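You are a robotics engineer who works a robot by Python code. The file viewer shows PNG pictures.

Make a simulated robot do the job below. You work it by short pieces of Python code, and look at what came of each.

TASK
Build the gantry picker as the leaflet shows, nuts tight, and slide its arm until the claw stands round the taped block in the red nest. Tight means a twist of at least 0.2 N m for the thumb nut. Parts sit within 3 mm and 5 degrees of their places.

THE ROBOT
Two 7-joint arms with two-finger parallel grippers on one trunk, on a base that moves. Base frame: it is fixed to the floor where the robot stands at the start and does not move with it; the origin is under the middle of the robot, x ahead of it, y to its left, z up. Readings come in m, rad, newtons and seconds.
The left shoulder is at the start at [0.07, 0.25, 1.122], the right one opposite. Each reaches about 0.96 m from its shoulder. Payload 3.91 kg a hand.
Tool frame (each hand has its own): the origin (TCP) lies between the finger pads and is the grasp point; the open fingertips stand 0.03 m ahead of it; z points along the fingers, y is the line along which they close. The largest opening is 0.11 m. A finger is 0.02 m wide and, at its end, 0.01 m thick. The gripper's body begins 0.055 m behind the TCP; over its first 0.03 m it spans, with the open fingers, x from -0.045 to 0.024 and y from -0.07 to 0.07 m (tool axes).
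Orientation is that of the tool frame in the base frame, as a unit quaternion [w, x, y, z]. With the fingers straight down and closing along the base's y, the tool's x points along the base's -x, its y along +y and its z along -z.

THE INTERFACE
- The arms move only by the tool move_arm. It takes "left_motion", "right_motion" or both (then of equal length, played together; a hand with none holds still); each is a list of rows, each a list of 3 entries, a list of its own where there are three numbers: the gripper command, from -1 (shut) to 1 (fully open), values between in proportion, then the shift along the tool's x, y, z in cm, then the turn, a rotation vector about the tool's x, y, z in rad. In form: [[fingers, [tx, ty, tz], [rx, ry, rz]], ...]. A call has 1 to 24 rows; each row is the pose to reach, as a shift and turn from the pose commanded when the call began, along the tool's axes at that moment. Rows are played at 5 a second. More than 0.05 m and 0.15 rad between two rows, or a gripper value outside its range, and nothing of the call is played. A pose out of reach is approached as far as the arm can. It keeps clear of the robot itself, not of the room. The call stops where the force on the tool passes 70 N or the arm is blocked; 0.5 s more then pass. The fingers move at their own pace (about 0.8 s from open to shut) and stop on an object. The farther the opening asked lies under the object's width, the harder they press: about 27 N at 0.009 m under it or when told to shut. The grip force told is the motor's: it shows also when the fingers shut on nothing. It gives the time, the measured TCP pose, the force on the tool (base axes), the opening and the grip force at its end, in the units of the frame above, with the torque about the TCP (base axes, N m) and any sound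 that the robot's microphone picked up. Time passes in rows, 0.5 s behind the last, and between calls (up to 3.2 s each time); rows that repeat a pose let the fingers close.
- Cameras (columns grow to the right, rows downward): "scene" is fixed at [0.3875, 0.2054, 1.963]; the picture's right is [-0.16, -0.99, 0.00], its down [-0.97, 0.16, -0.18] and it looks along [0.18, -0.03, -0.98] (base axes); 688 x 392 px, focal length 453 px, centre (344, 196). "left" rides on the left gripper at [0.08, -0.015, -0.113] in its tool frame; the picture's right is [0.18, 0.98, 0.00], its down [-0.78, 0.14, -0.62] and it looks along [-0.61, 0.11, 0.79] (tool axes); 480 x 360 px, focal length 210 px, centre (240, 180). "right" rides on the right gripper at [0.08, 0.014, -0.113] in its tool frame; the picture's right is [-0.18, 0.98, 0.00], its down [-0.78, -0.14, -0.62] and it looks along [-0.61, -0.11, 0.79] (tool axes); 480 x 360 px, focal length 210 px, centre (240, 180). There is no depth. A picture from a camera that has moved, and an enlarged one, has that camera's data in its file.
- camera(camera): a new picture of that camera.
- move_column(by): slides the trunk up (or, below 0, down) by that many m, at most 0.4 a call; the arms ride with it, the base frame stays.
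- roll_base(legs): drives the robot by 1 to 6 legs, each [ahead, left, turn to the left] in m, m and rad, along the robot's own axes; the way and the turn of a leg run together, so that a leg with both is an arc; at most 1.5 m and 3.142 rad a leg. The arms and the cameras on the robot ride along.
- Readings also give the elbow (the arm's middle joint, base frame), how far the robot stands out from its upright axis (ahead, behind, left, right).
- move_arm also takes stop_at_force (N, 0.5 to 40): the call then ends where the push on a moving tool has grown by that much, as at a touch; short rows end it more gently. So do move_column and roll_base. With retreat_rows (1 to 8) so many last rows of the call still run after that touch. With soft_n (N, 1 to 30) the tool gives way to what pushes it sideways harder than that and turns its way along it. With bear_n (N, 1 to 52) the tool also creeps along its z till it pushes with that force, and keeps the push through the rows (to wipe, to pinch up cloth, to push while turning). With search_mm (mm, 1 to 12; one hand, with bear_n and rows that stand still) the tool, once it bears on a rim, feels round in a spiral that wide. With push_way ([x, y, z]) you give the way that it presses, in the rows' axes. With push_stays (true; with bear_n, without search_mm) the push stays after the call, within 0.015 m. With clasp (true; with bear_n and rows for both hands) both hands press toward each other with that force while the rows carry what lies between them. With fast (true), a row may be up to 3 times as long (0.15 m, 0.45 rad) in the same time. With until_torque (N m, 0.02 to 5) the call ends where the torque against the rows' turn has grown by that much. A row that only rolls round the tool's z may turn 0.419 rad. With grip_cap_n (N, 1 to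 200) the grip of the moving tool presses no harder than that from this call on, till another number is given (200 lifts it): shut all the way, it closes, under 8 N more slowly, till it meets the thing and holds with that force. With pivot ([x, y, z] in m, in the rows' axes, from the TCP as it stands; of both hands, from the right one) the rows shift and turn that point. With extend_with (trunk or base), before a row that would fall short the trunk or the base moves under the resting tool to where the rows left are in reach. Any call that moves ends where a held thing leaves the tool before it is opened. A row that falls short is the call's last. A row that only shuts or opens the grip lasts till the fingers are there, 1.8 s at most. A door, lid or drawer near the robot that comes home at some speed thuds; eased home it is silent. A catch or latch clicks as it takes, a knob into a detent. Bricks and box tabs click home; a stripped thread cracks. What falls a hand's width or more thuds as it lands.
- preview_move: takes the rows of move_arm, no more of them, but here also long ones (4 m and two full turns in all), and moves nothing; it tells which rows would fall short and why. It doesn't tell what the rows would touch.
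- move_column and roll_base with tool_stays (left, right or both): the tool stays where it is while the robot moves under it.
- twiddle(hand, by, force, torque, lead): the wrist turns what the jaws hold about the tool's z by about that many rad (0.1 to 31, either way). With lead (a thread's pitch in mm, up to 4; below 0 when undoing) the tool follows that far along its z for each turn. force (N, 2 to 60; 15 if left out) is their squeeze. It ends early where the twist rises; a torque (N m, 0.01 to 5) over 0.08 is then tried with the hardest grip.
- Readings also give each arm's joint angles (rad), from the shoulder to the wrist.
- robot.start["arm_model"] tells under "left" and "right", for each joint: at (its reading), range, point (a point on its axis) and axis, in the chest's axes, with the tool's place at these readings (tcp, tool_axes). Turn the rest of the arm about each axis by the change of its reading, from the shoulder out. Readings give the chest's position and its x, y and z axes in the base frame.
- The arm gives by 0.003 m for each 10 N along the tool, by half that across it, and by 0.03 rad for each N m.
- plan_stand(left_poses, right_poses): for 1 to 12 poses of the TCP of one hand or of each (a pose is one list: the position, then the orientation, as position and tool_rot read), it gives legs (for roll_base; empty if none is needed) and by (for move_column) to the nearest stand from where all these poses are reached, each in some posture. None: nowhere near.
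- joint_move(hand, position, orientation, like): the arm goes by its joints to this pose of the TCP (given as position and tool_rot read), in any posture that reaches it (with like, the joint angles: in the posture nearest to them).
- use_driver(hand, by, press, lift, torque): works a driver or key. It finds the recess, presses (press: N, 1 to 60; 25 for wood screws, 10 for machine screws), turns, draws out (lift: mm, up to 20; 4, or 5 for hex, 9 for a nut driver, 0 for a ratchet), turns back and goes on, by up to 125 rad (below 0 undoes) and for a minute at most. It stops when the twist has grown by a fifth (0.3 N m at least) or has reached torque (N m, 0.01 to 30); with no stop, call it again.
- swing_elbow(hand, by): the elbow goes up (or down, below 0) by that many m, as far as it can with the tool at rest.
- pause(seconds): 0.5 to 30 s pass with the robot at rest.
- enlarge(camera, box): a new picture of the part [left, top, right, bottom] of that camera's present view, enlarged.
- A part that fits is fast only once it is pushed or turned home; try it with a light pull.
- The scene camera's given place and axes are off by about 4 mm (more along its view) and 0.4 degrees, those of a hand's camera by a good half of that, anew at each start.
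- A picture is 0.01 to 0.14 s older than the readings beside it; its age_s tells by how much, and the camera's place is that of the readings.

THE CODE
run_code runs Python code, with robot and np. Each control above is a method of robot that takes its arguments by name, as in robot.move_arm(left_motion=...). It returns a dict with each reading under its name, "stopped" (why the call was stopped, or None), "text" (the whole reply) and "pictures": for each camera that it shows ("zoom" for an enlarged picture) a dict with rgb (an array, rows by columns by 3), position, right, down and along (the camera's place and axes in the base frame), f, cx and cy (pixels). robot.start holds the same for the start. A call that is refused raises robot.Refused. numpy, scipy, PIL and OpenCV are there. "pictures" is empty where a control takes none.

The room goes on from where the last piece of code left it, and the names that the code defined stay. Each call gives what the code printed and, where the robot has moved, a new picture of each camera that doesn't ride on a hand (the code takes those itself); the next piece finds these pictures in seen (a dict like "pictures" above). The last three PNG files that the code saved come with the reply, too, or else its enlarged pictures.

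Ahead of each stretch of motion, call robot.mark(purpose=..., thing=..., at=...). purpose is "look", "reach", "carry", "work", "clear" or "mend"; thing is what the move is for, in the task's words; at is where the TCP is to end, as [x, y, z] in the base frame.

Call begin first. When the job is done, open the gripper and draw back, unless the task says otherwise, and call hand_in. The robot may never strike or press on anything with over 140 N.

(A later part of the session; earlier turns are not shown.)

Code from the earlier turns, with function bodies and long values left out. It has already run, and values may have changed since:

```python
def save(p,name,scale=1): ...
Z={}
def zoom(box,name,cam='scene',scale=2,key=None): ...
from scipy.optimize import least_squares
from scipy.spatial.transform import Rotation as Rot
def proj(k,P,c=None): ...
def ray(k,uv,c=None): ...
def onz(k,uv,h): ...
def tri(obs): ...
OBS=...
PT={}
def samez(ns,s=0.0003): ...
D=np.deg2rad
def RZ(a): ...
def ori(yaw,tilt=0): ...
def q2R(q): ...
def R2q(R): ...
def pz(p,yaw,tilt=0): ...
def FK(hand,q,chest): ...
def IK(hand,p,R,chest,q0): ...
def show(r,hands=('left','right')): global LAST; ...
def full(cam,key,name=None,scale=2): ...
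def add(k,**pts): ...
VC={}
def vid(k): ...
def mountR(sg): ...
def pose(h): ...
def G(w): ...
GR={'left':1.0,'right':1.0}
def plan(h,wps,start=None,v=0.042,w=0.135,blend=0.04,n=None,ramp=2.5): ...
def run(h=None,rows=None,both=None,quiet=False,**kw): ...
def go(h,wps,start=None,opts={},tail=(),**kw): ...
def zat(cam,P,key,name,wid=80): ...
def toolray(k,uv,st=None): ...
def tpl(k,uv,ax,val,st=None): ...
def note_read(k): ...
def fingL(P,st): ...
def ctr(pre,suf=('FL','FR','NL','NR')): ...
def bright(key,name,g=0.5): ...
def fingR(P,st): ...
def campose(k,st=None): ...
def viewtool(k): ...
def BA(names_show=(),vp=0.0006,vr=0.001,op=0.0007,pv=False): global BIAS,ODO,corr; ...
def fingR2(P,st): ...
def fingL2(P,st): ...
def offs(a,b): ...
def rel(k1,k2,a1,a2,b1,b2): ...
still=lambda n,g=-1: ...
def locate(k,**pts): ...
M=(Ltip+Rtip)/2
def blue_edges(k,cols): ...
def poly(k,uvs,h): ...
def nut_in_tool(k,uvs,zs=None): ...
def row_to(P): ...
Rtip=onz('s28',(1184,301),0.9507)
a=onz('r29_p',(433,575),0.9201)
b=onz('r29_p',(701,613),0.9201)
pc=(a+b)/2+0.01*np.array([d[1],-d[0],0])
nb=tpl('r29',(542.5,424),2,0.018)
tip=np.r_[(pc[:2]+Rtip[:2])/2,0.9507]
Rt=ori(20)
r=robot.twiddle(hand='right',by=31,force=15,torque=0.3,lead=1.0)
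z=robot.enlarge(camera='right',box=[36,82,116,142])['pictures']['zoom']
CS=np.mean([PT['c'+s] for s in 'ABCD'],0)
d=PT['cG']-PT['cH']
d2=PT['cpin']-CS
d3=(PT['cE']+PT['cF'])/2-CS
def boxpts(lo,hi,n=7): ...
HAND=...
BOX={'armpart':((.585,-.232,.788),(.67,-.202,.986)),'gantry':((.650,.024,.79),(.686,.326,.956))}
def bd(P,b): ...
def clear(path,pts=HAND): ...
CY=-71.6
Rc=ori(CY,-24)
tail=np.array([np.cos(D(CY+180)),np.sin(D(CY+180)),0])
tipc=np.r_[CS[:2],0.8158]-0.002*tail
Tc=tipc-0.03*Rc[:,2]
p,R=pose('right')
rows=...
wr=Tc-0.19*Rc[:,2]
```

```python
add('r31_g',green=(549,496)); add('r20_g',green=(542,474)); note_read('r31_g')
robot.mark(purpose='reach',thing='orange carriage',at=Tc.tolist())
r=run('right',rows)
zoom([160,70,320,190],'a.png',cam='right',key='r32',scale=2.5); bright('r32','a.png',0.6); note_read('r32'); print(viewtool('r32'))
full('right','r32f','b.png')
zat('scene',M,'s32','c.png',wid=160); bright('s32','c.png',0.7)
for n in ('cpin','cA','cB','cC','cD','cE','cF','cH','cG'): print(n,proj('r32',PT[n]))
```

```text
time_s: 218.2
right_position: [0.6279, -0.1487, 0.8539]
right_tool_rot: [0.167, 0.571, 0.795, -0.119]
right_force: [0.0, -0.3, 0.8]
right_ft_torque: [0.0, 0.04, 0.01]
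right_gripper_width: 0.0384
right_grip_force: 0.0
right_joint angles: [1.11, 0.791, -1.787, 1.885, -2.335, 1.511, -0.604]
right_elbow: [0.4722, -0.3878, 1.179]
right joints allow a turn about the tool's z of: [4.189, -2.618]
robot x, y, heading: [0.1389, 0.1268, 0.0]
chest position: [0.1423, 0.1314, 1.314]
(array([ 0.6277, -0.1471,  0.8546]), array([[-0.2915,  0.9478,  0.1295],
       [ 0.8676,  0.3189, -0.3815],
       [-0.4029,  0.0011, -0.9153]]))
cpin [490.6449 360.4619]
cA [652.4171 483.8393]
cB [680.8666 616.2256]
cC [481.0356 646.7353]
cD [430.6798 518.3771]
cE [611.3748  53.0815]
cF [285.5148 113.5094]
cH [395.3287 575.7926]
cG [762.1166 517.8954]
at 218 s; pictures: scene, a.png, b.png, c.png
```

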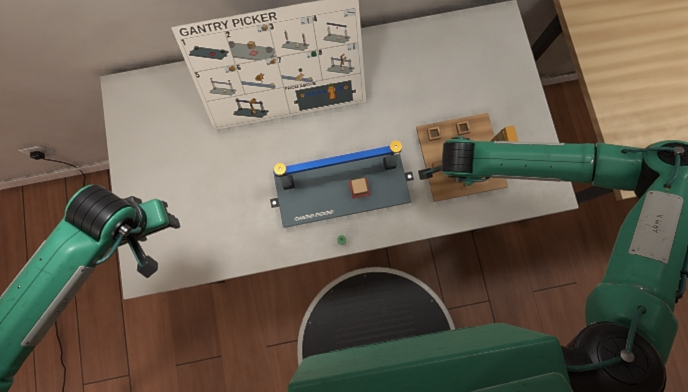

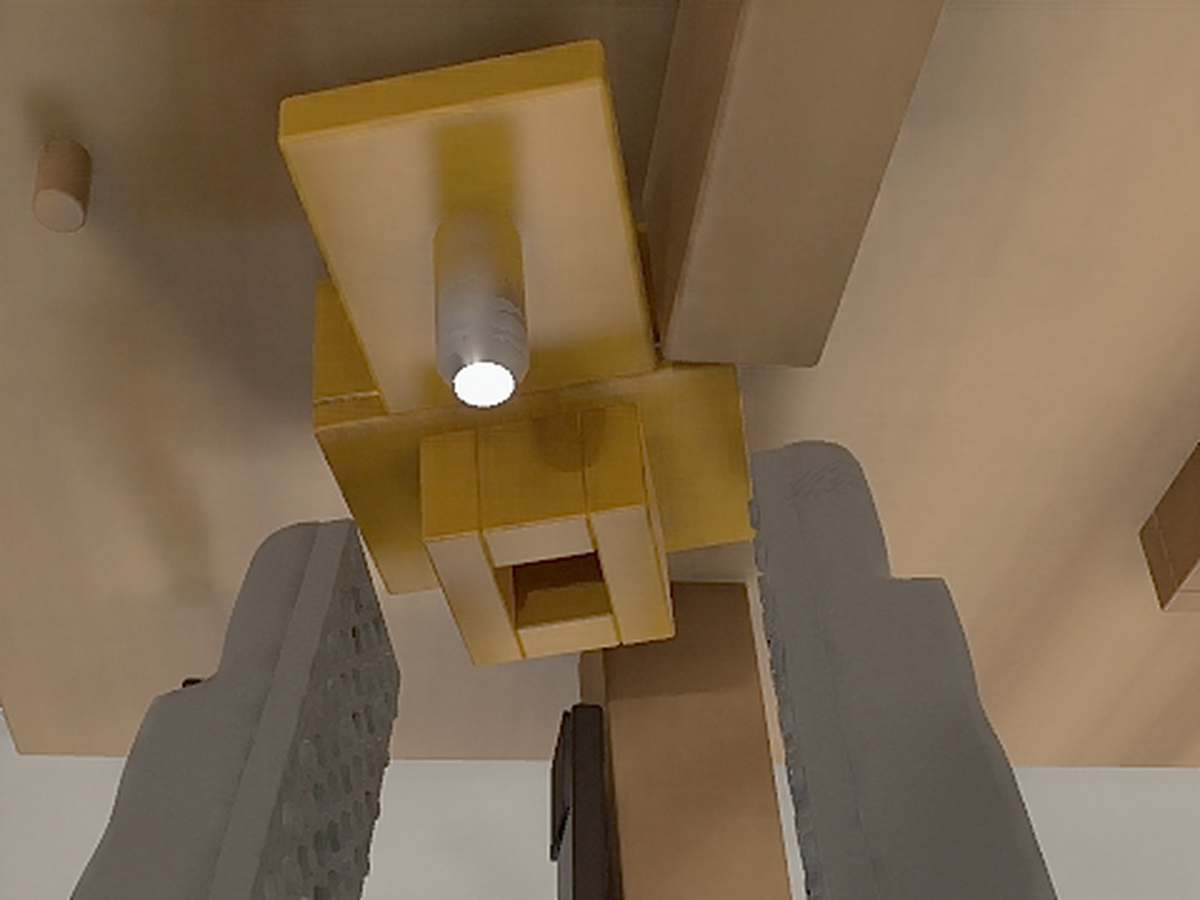

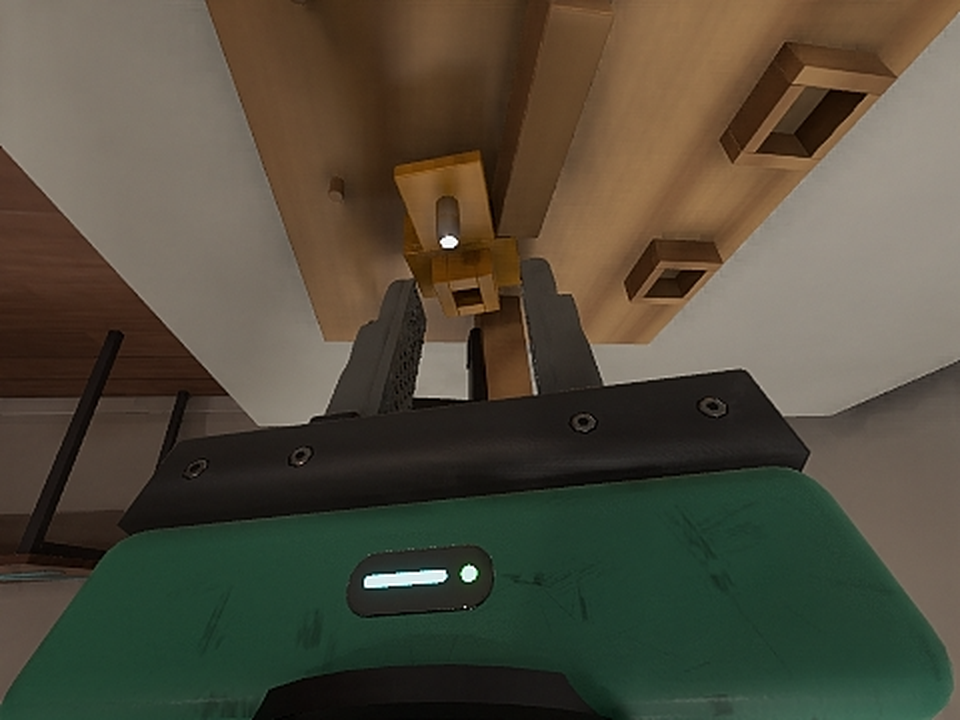

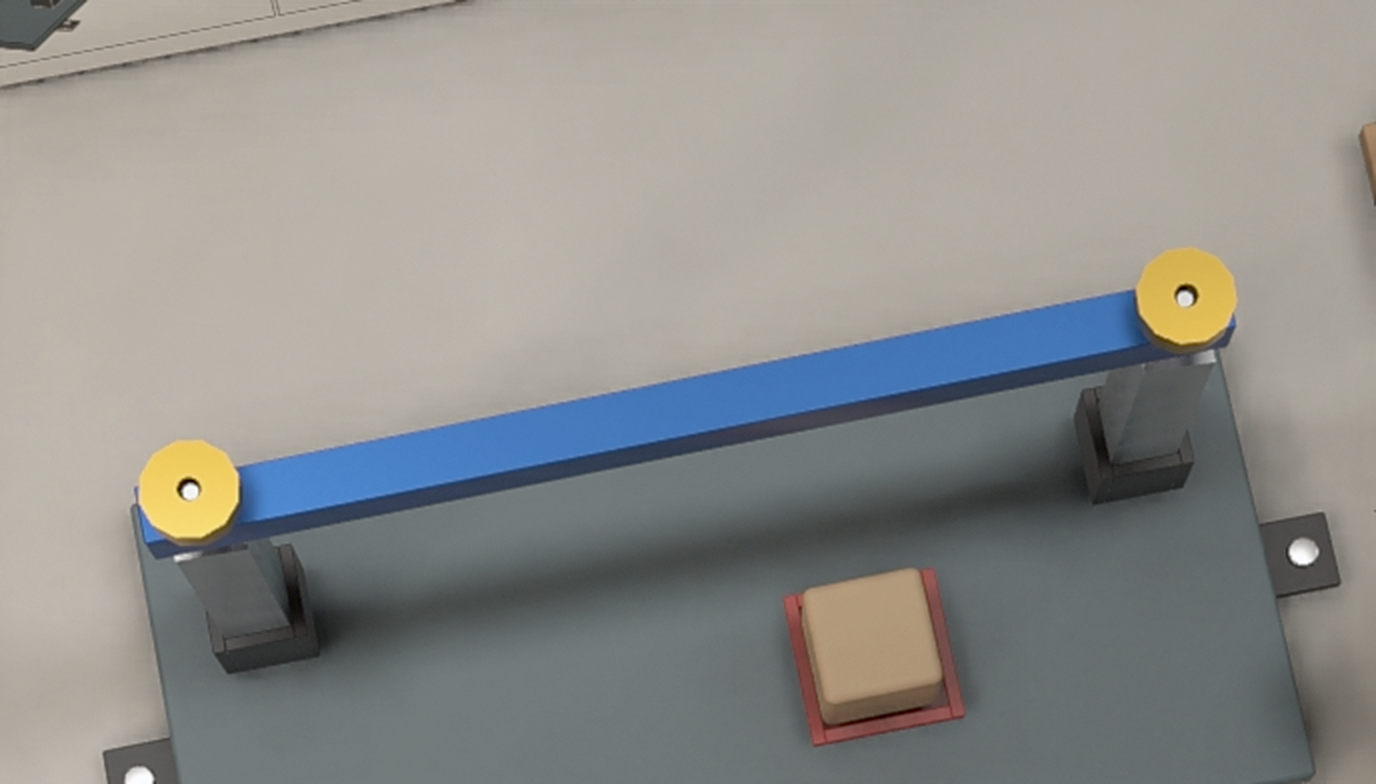

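```python
pts=dict(cpin=(484,384),cA=(646,504),cB=(675,638),cC=(474,668),cD=(423,539),cE=(605,76),cF=(278,139),cH=(389,595),peg2=(59,210)); add('r32',**pts)
BA(['green','cpin','peg2'])
CS=np.mean([PT['c'+s] for s in 'ABCD'],0)
p,R=viewtool('r32'); print(p,CS,VC[vid('r32')])
tipc=np.r_[CS[:2],CS[2]-0.008]-0.002*tail; Tc=tipc-0.03*Rc[:,2]
r=go('right',[(Tc,Rc,G(0.034))],start=(p,R),n=4,tail=(-1,))
zoom([160,70,320,190],'a.png',cam='right',key='r33',scale=2.5); bright('r33','a.png',0.6); print(viewtool('r33'),Tc)
BE=np.array([onz('s32',uv,0.9398) for uv in [(240,467),(1135,290),(243,521),(1145,341)]]); print(BE)
```

```text
cpin [ 0.6203 -0.1305  0.8282] [0.8 0.8 0.9] {'s_tray_bot': [0.5, 0.5], 'l_tray': [0.6, -0.7], 'r_tray': [-0.4, 0.9], 'r1_car': [0.6, -0.0], 'r17_arm': [0.1, -0.4], 'r15_car': [0.2, 1.0], 'r28_car': [-0.0, -0.1], 'r32': [-0.7, 0.4]}
peg2 [ 0.5814 -0.1431  0.7969] [0.8 0.8 1. ] {'s_tray_bot': [1.4, -0.1], 'l_tray': [1.3, 0.1], 'r_tray': [1.1, 0.1], 'r1_car': [-0.8, 0.3], 'r32': [-0.6, 0.3]}
green [0.4954 0.1969 0.7989] [0.8 0.7 1.2] {'s_green': [0.4, 0.3], 'l_plate': [0.2, 0.3], 'r31_g': [-0.1, -0.0], 'r20_g': [0.0, 0.0]}
mount [[ 0.6  -0.96  7.22  1.77 -3.09  4.68]
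 [-2.05  0.99 -1.12  3.6  -1.27  0.87]
 [ 3.06  1.32  1.98 -2.07  3.08 -5.61]] odo [-0.0336  0.0349  0.1033] bias [[ 0.0928 -0.2548  0.3073]
 [-0.22    0.3444 -0.1338]] cost 167.67249302716118
[ 0.628  -0.1474  0.8532] [ 0.6313 -0.1627  0.825 ] [-0.0001 -0.0004 -0.0011  0.0012  0.0002  0.0006]
time_s: 219.7
right_position: [0.6273, -0.155, 0.8446]
right_tool_rot: [0.17, 0.572, 0.793, -0.121]
right_force: [-0.2, -0.6, 1.0]
right_ft_torque: [0.0, -0.04, 0.0]
right_gripper_width: 0.0217
right_grip_force: 26.9
right_joint angles: [1.098, 0.794, -1.794, 1.869, -2.351, 1.501, -0.6]
right_elbow: [0.471, -0.392, 1.176]
right joints allow a turn about the tool's z of: [4.189, -2.618]
robot x, y, heading: [0.1389, 0.1269, 0.0]
chest position: [0.1423, 0.1314, 1.314]
(array([ 0.6271, -0.1526,  0.845 ]), array([[-0.2858,  0.9493,  0.1307],
       [ 0.8666,  0.3142, -0.3876],
       [-0.4091,  0.0025, -0.9125]])) [ 0.6281 -0.153   0.8444]
[[0.6716 0.2969 0.9398]
 [0.6797 0.0505 0.9398]
 [0.6567 0.2983 0.9398]
 [0.6651 0.0505 0.9398]]
at 220 s; pictures: scene, a.png
```

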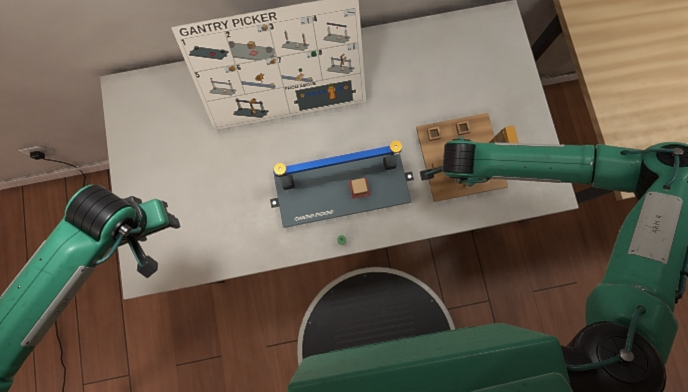

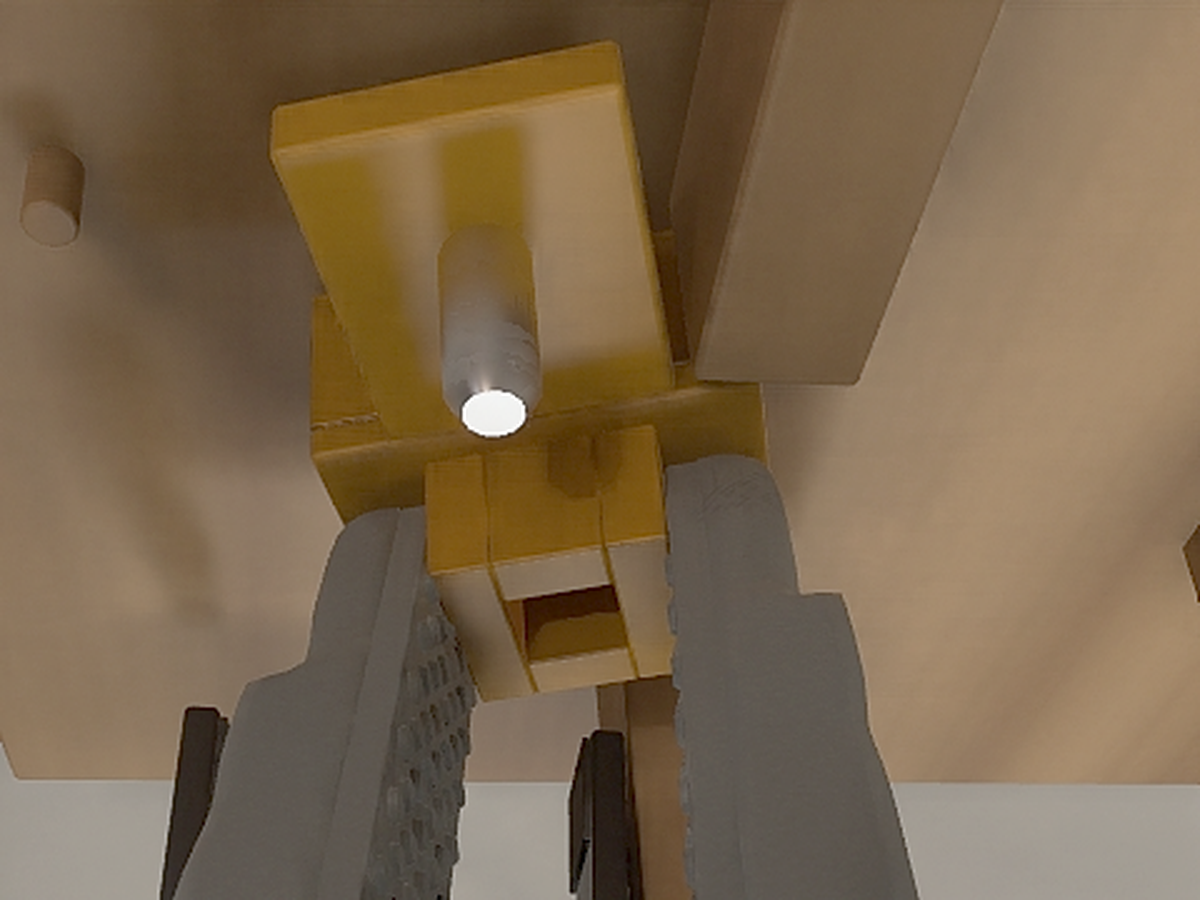

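```python
BY=1.85; ub=np.array([-np.sin(D(BY)),np.cos(D(BY)),0]); nbm=np.array([np.cos(D(BY)),np.sin(D(BY)),0])
B0=BE.mean(0); CP=B0+ub*(0.19-B0[1]); print(CP)
Tp=np.r_[(CP+0.0102*nbm)[:2],1.002]; Rp=ori(BY-180,-24)
p,R=pose('right')
rows=plan('right',[(p+[0,0,0.04],None,None),([0.615,-0.115,0.95],None,None),([0.61,-0.07,1.045],ori(-90,-24),None),([Tp[0],Tp[1],1.045],Rp,None),(Tp,None,None)],blend=0.025,ramp=4,w=0.14)
CAR=(boxpts((-.022,-.025,-.056),(.022,.04,-.015))@RZ(18.4).T)@Rc
print(len(rows),clear(plan.path),clear(plan.path,CAR),robot.preview_move(right_motion=rows)['text'])
```

```text
[0.6677 0.19   0.9398]
22 {'armpart': array([0.013, 0.013, 0.015, 0.029, 0.049, 0.071, 0.094, 0.122, 0.139, 0.158, 0.178, 0.198, 0.219, 0.242, 0.265, 0.289, 0.313, 0.333, 0.341, 0.34 , 0.337,
       0.336]), 'gantry': array([0.038, 0.038, 0.039, 0.038, 0.052, 0.076, 0.108, 0.103, 0.089, 0.073, 0.061, 0.057, 0.057, 0.057, 0.057, 0.057, 0.057, 0.057, 0.051, 0.031, 0.018,
       0.014])} {'armpart': array([0.016, 0.016, 0.019, 0.032, 0.052, 0.072, 0.092, 0.116, 0.135, 0.157, 0.179, 0.202, 0.225, 0.249, 0.274, 0.3  , 0.326, 0.35 , 0.364, 0.37 , 0.37 ,
       0.37 ]), 'gantry': array([0.135, 0.135, 0.133, 0.12 , 0.102, 0.084, 0.068, 0.056, 0.043, 0.033, 0.033, 0.033, 0.033, 0.033, 0.033, 0.033, 0.033, 0.033, 0.028, 0.007, 0.   ,
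       0.   ])} every row is in reach
at 220 s; pictures: scene
```

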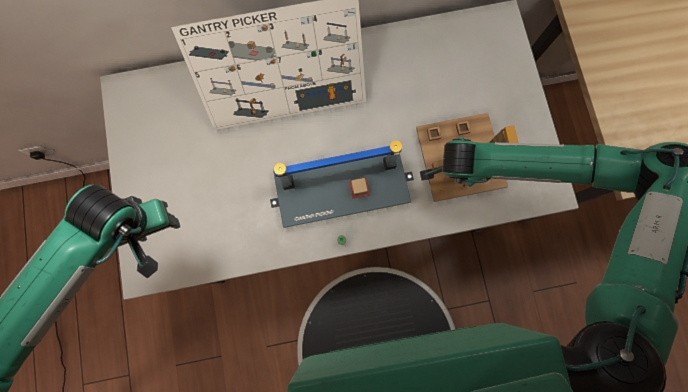

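```python
robot.mark(purpose='carry',thing='orange carriage',at=[float(Tp[0]),float(Tp[1]),0.978])
r=run('right',rows)
zoom([160,70,320,190],'a.png',cam='right',key='r34',scale=2.5); bright('r34','a.png',0.6); note_read('r34'); print(viewtool('r34'),Tp)
full('right','r34f','b.png')
zat('scene',CP,'s34','c.png',wid=115); bright('s34','c.png',0.7)
```

```text
time_s: 224.5
right_position: [0.6778, 0.1921, 1.0016]
right_tool_rot: [0.005, 0.978, 0.014, -0.208]
right_force: [-0.2, 0.2, -0.6]
right_ft_torque: [0.01, 0.01, 0.01]
right_gripper_width: 0.0217
right_grip_force: 27.3
right_joint angles: [1.395, 0.099, -1.681, 1.283, -1.323, 1.573, 1.141]
right_elbow: [0.6023, -0.1392, 1.2406]
right joints allow a turn about the tool's z of: [1.92, -4.014]
robot x, y, heading: [0.1389, 0.1268, 0.0]
chest position: [0.1435, 0.1319, 1.3143]
(array([0.6788, 0.1928, 1.0001]), array([[ 0.9141,  0.0312, -0.4043],
       [ 0.0269, -0.9995, -0.0163],
       [-0.4046,  0.004 , -0.9145]])) [0.6779 0.1903 1.002 ]
at 225 s; pictures: scene, a.png, b.png, c.png
```

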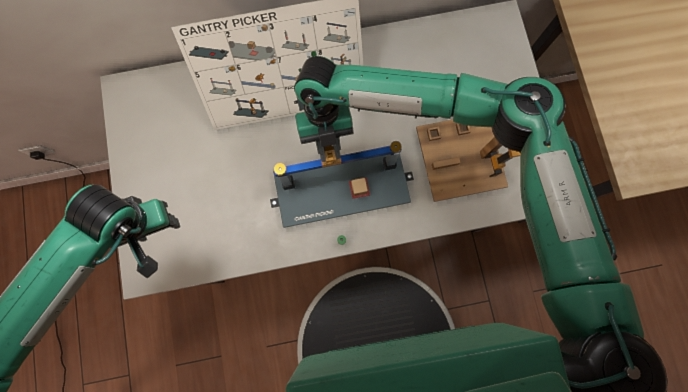

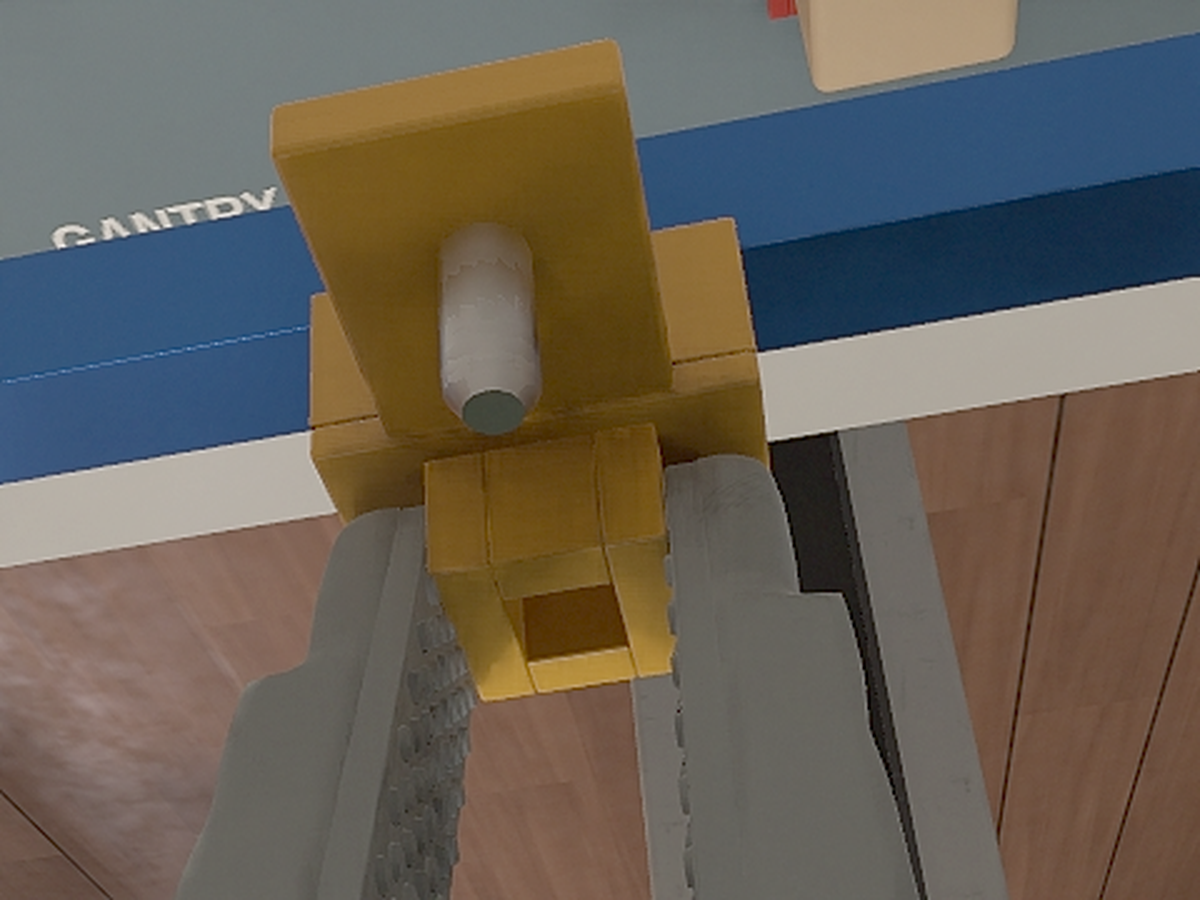

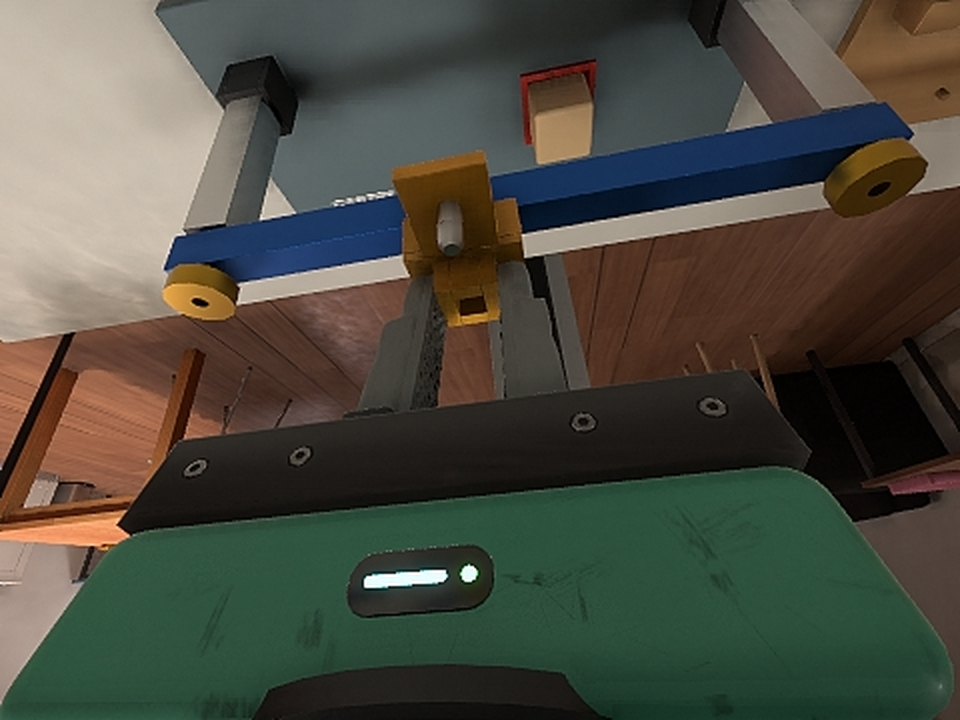

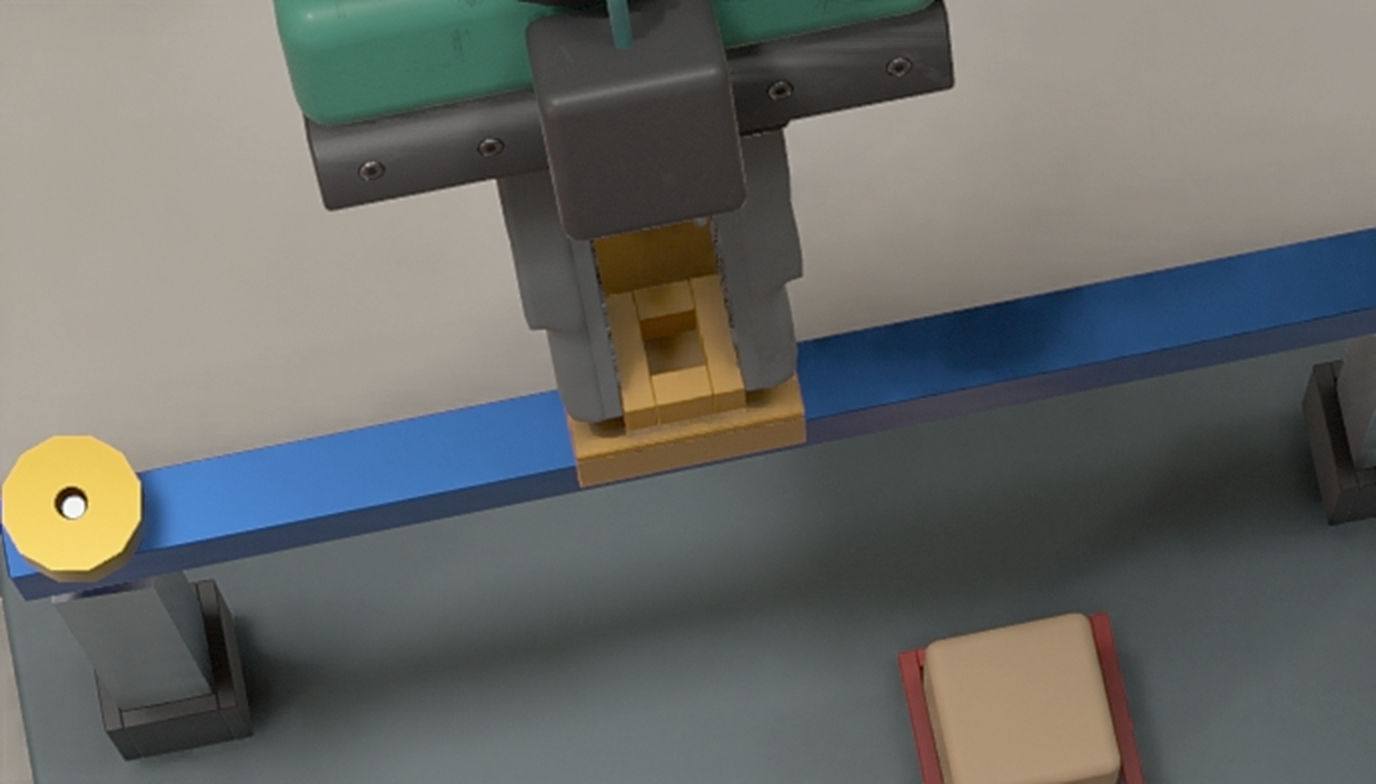

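```python
zb=0.9405
def nn(k,uvs,h): return np.array([onz(k,uv,h)@nbm for uv in uvs])
def f(x):
    d,h=x
    bc=(nn('s34',[(556,391),(799,343)],zb).mean()+nn('s34',[(574,463),(806,418)],zb).mean())/2
    e1=nn('s34',[(582,487),(806,441)],zb+h)+0.0143-bc-d
    bc=(nn('r34',[(307,327),(743,250)],zb).mean()+nn('r34',[(309,431),(757,352)],zb).mean())/2
    e2=nn('r34',[(311,295),(735,217)],zb+h)-0.0143-bc-d
    return np.r_[e1,e2]*1e3
s=least_squares(f,[0,0.005],x_scale=1e-3); print(s.x,s.fun); d,h=s.x
assert abs(d)<0.003
p,R=pose('right')
rows=[[-1,(R.T@(-d*nbm+[0,0,-z])*100).tolist(),[0.002,0,0]] for z in [0.002,0.005,0.008,0.012,0.016,0.019,0.021,0.023,0.025,0.027,0.029]]
r=run('right',rows,stop_at_force=6)
zoom([160,70,320,190],'a.png',cam='right',key='r35',scale=2.5); bright('r35','a.png',0.6); print(viewtool('r35'))
zat('scene',CP,'s35','c.png',wid=115); bright('s35','c.png',0.7)
```

```text
[0.0011 0.0039] [-0.1649  0.1648 -0.0807  0.0809]
time_s: 227.2
right_position: [0.6777, 0.1929, 0.9796]
right_tool_rot: [0.005, 0.978, 0.015, -0.209]
right_force: [-0.3, 0.5, 0.4]
right_ft_torque: [0.0, 0.03, 0.0]
right_gripper_width: 0.0217
right_grip_force: 27.0
right_joint angles: [1.365, 0.091, -1.696, 1.257, -1.342, 1.552, 1.122]
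right_elbow: [0.602, -0.1364, 1.2295]
right joints allow a turn about the tool's z of: [1.92, -4.014]
robot x, y, heading: [0.1389, 0.1269, 0.0]
chest position: [0.1435, 0.132, 1.3142]
stopped in row 11 (right hand): the force on the tool changed by as much as was asked; the commanded pose now lies on the row's line, as far along as the tool got
(array([0.6783, 0.1933, 0.9795]), array([[ 0.9112,  0.0321, -0.4106],
       [ 0.0276, -0.9995, -0.017 ],
       [-0.411 ,  0.0041, -0.9116]]))
at 227 s; pictures: scene, a.png, c.png
```

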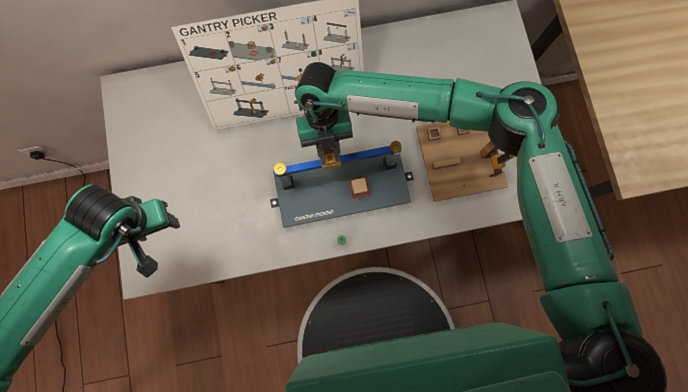

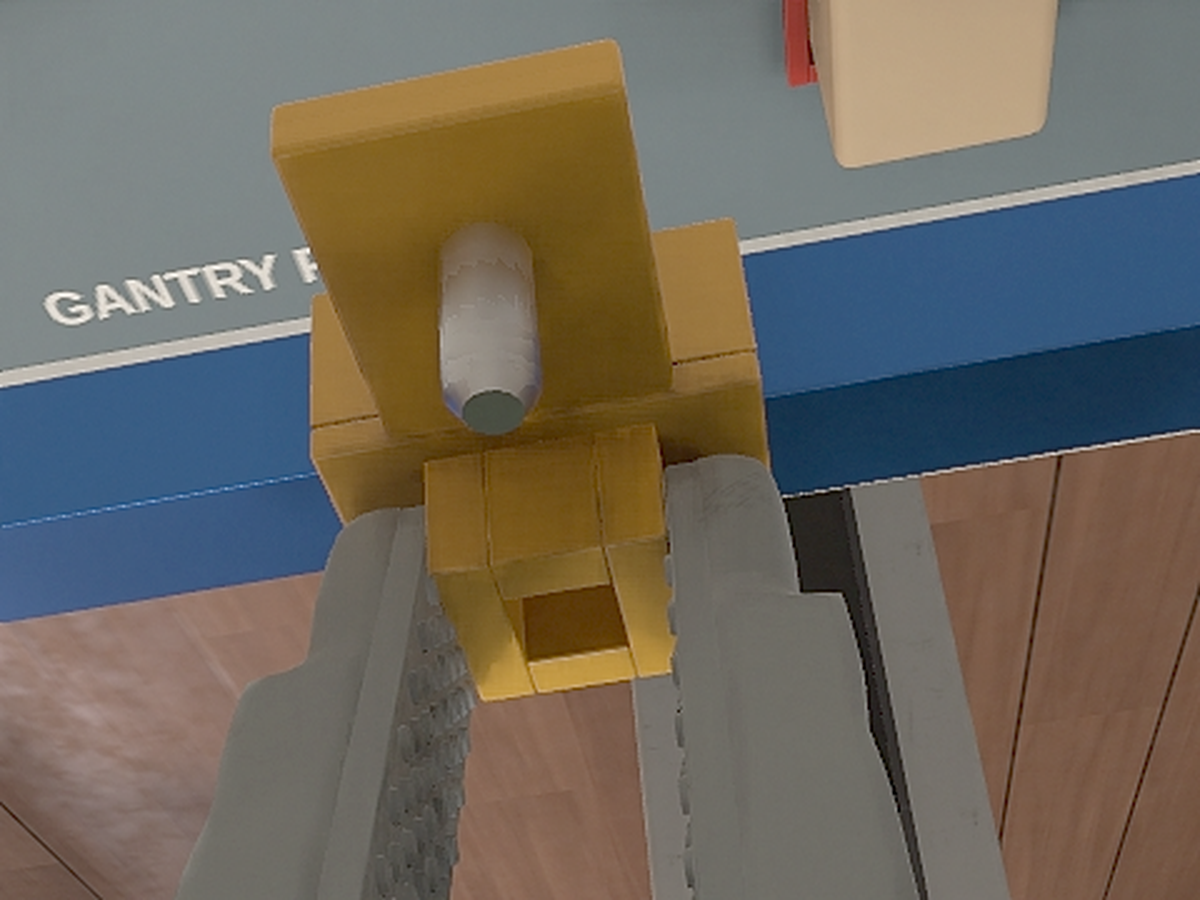

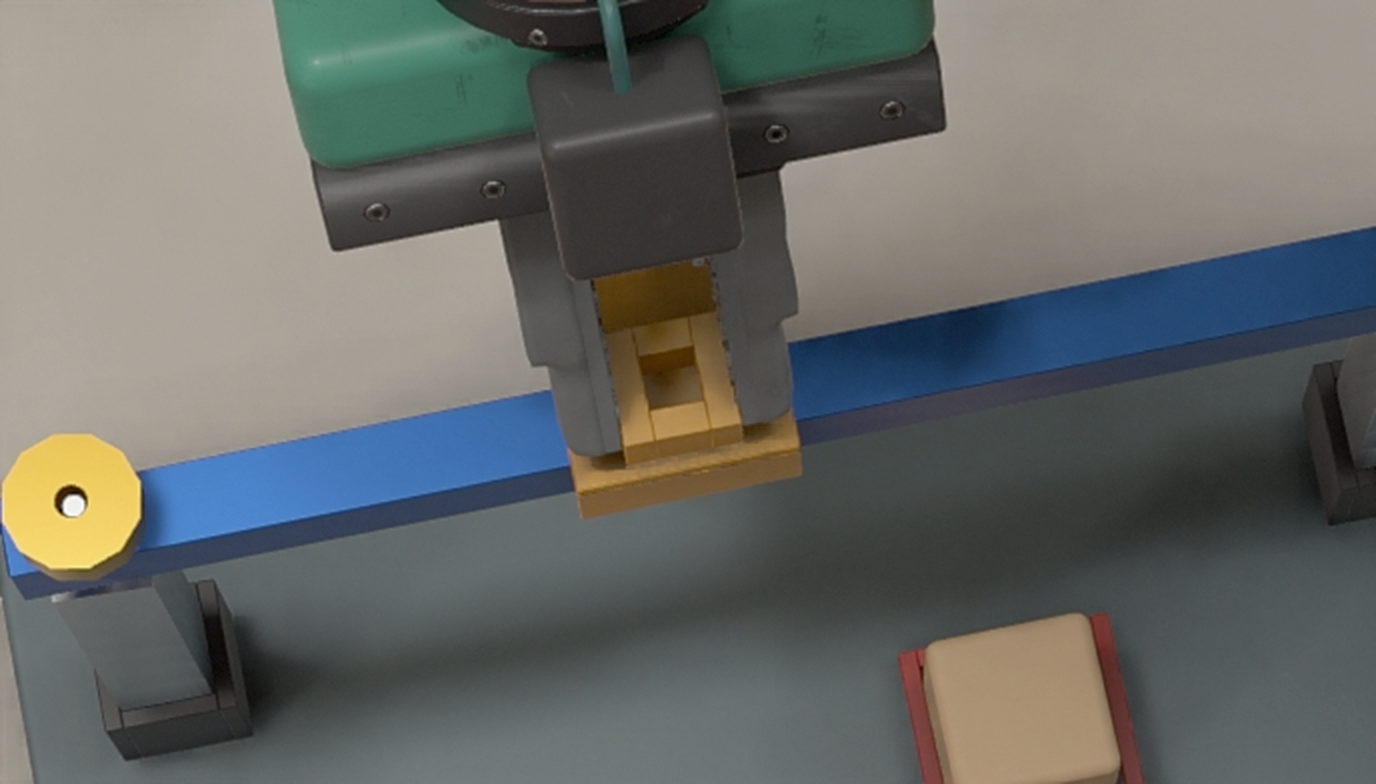

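```python
robot.mark(purpose='clear',thing='orange carriage',at=[0.695,0.19,1.04])
r=run('right',[[G(0.042),[0,0,0],[0,0,0]]])
zoom([160,70,320,190],'a.png',cam='right',key='r36',scale=2.5); note_read('r36')
p,R=pose('right'); A0=np.array([0.651,-0.2163,1.025]); W=np.r_[PT['green'][:2],0.8155]
wr=[(p-0.065*R[:,2],None,None),([A0[0],A0[1]+0.06,1.07],ori(-178.3),None),([A0[0],A0[1],1.065],None,None),(A0,None,None)]
wl=[([W[0],W[1],0.93],ori(2),G(0.044)),(W,None,None)]
n=max(len(plan('left',wl,ramp=4)),len(plan('right',wr,ramp=4)))
rl=plan('left',wl,blend=0.06,n=n); print(clear(plan.path)); rr=plan('right',wr,blend=0.03,n=n); print(clear(plan.path))
pv=robot.preview_move(left_motion=rl,right_motion=rr)['text']; print(n,pv); assert 'every row' in pv
robot.mark(purpose='reach',thing='green weight',at=W.tolist())
r=run(both={'left':rl,'right':rr})
zoom([190,120,290,195],'a.png',cam='left',key='l37',scale=2.5); bright('l37','a.png',0.7); note_read('l37')
zoom([160,70,320,190],'b.png',cam='right',key='r37',scale=2.5); bright('r37','b.png',0.7); note_read('r37')
zat('scene',CP,'s37','c.png',wid=115); bright('s37','c.png',0.7)
```

```text
time_s: 227.7
right_position: [0.6789, 0.1926, 0.9778]
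right_tool_rot: [0.001, 0.978, 0.016, -0.209]
right_force: [0.2, 0.5, -0.4]
right_mean force: [0.34, 0.15, 0.18]
right_ft_torque: [-0.02, 0.0, 0.03]
right_gripper_width: 0.0415
right_grip_force: 0.1
right_joint angles: [1.365, 0.096, -1.695, 1.26, -1.342, 1.546, 1.119]
right_elbow: [0.6004, -0.1405, 1.2297]
right joints allow a turn about the tool's z of: [1.92, -4.014]
robot x, y, heading: [0.1389, 0.1269, 0.0]
chest position: [0.1436, 0.1318, 1.3143]
{'armpart': array([0.697, 0.683, 0.66 , 0.627, 0.588, 0.549, 0.51 , 0.471, 0.432, 0.393, 0.358, 0.34 , 0.338, 0.338, 0.338, 0.338]), 'gantry': array([0.227, 0.214, 0.193, 0.166, 0.139, 0.12 , 0.114, 0.119, 0.116, 0.112, 0.108, 0.107, 0.107, 0.107, 0.107, 0.107])}
{'armpart': array([0.334, 0.338, 0.343, 0.323, 0.286, 0.249, 0.209, 0.169, 0.13 , 0.094, 0.065, 0.053, 0.05 , 0.03 , 0.014, 0.009]), 'gantry': array([0.   , 0.008, 0.034, 0.053, 0.056, 0.06 , 0.063, 0.068, 0.078, 0.104, 0.138, 0.174, 0.205, 0.212, 0.208, 0.207])}
16 every row is in reach
time_s: 232.1
left_position: [0.4944, 0.1977, 0.8148]
left_tool_rot: [0.0, -0.017, 1.0, 0.0]
left_force: [0.1, 0.5, -0.2]
left_ft_torque: [0.01, 0.03, 0.01]
left_gripper_width: 0.043
left_grip_force: 0.0
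left_joint angles: [0.967, 0.503, -1.826, 1.988, -2.3, 1.337, -1.463]
left_elbow: [0.5044, 0.555, 1.1026]
right_position: [0.6483, -0.2157, 1.0259]
right_tool_rot: [0.001, 1.0, 0.015, 0.002]
right_force: [0.6, 0.5, 0.8]
right_ft_torque: [0.0, -0.01, 0.0]
right_gripper_width: 0.0415
right_grip_force: 0.2
right_joint angles: [1.506, 1.143, -1.752, 1.986, -1.702, 1.36, 0.831]
right_elbow: [0.3943, -0.4717, 1.3009]
left joints allow a turn about the tool's z of: [1.92, -5.236]
right joints allow a turn about the tool's z of: [2.094, -3.84]
robot x, y, heading: [0.1389, 0.1268, 0.0]
chest position: [0.1437, 0.1293, 1.3132]
at 232 s; pictures: scene, a.png, b.png, c.png
```

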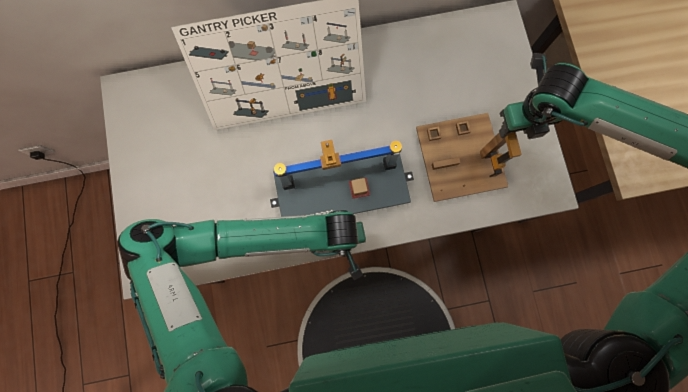

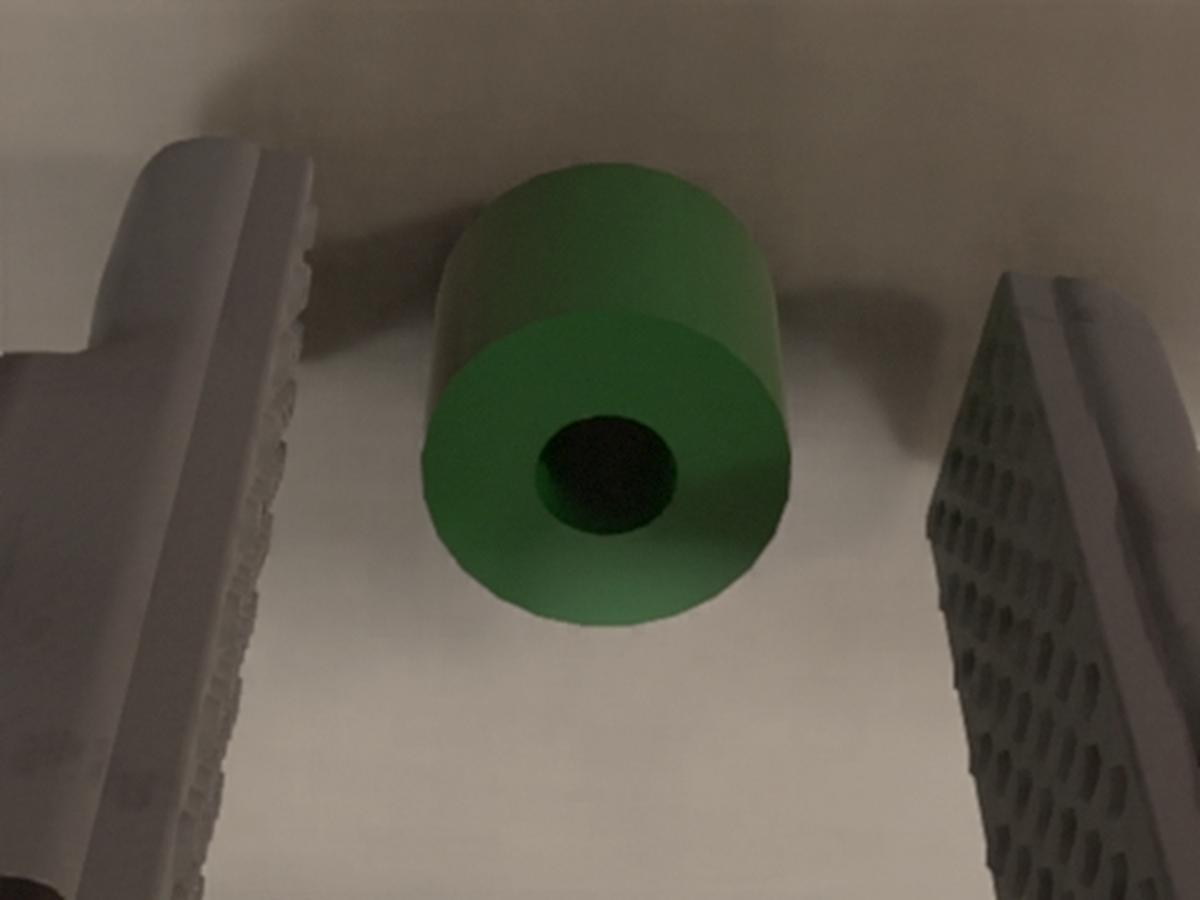

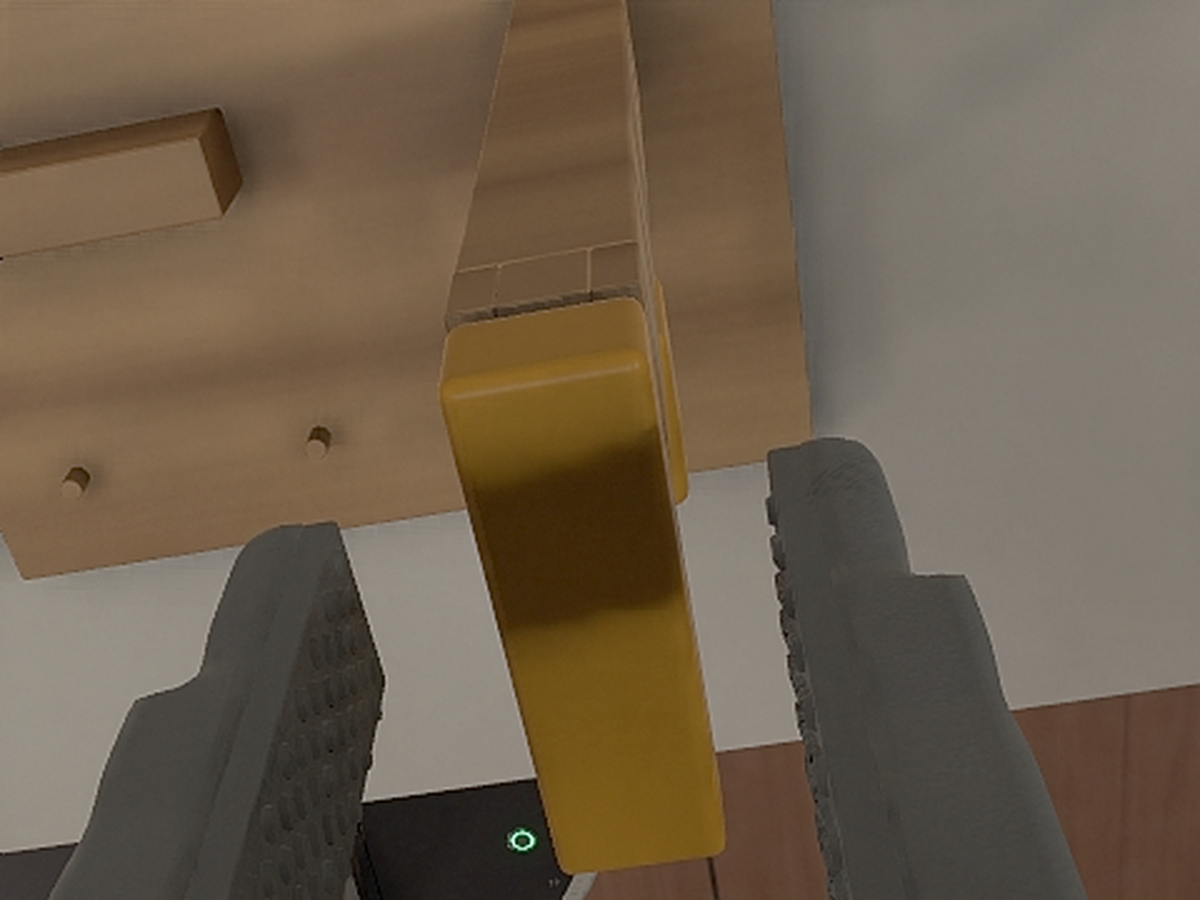

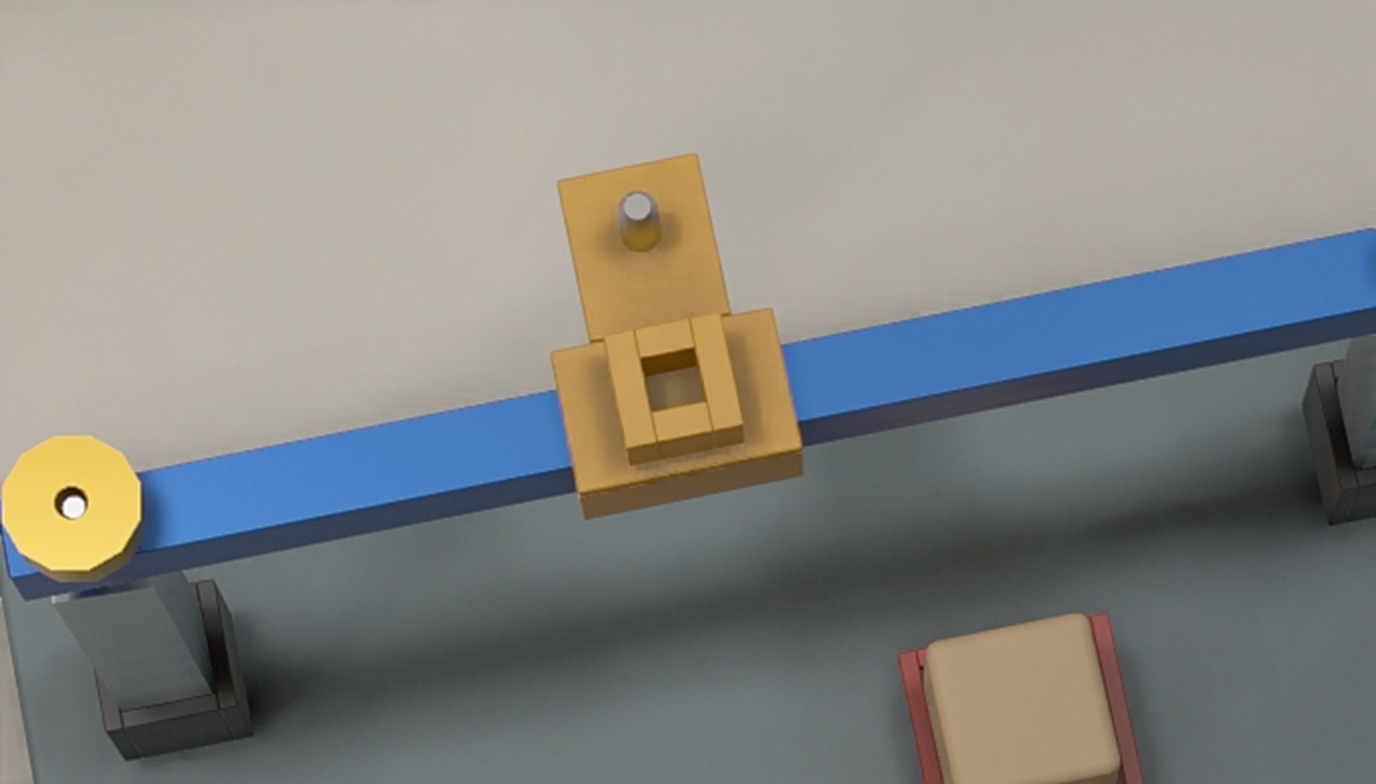

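```python
add('s37',kpin=(637,206),kFL=(604,337),kFR=(721,313),kNR=(744,424),kNL=(626,448),kbNL=(579,494),kbNR=(803,449))
pin=onz('s37',(637,206),0.9626); print(pin,np.mean([onz('s37',OBS['k'+s]['s37'],0.9593) for s in ('FL','FR','NR','NL')],0))
c=tpl('l37',(607,476),2,0.016)*100; print(c,viewtool('l37')[0]); assert np.abs(c[:2]).max()<0.3
r=run('left',[[G(0.033),[c[0],c[1],0],[0,0,0]],[-1,[c[0],c[1],0],[0,0,0]]])
assert 0.019<r['left_gripper_width']<0.026
p,R=pose('left'); T=np.r_[pin[:2],1.003]
robot.mark(purpose='carry',thing='green weight',at=[float(T[0]),float(T[1]),0.981])
r=go('left',[(p+[0,0,0.05],None,None),([0.56,0.196,1.025],None,None),([T[0],T[1],1.04],ori(1.85),None),(T,None,None)],blend=0.05,ramp=4)
zoom([175,75,315,180],'a.png',cam='left',key='l38',scale=2.5); bright('l38','a.png',0.7); note_read('l38')
zat('scene',CP,'s38','c.png',wid=115); bright('s38','c.png',0.7); save(Z['r36'],'b.png',2.5)
```

```text
[0.7013 0.1943 0.9626] [0.6671 0.1929 0.9593]
[-0.1461 -0.1576  1.6   ] [0.4928 0.1988 0.8161]
time_s: 232.9
left_position: [0.496, 0.1967, 0.8155]
left_tool_rot: [-0.001, -0.017, 1.0, 0.001]
left_force: [-1.0, -0.9, 0.5]
left_ft_torque: [0.0, 0.0, 0.05]
left_gripper_width: 0.0208
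left_grip_force: 26.9
left_joint angles: [0.969, 0.497, -1.824, 1.983, -2.295, 1.339, -1.464]
left_elbow: [0.5058, 0.5542, 1.1066]
left joints allow a turn about the tool's z of: [1.92, -5.236]
robot x, y, heading: [0.1389, 0.1269, 0.0]
chest position: [0.1437, 0.1292, 1.3132]
time_s: 236.2
left_position: [0.7016, 0.1951, 1.0053]
left_tool_rot: [-0.001, -0.017, 1.0, 0.001]
left_force: [-0.2, 0.5, -1.0]
left_ft_torque: [0.01, -0.02, -0.04]
left_gripper_width: 0.0208
left_grip_force: 26.8
left_joint angles: [1.312, 0.461, -1.541, 1.714, -1.813, 1.518, -1.854]
left_elbow: [0.5651, 0.5418, 1.2243]
left joints allow a turn about the tool's z of: [1.047, -5.061]
robot x, y, heading: [0.1389, 0.1269, 0.0]
chest position: [0.1444, 0.1295, 1.3138]
at 236 s; pictures: scene, a.png, c.png, b.png
```

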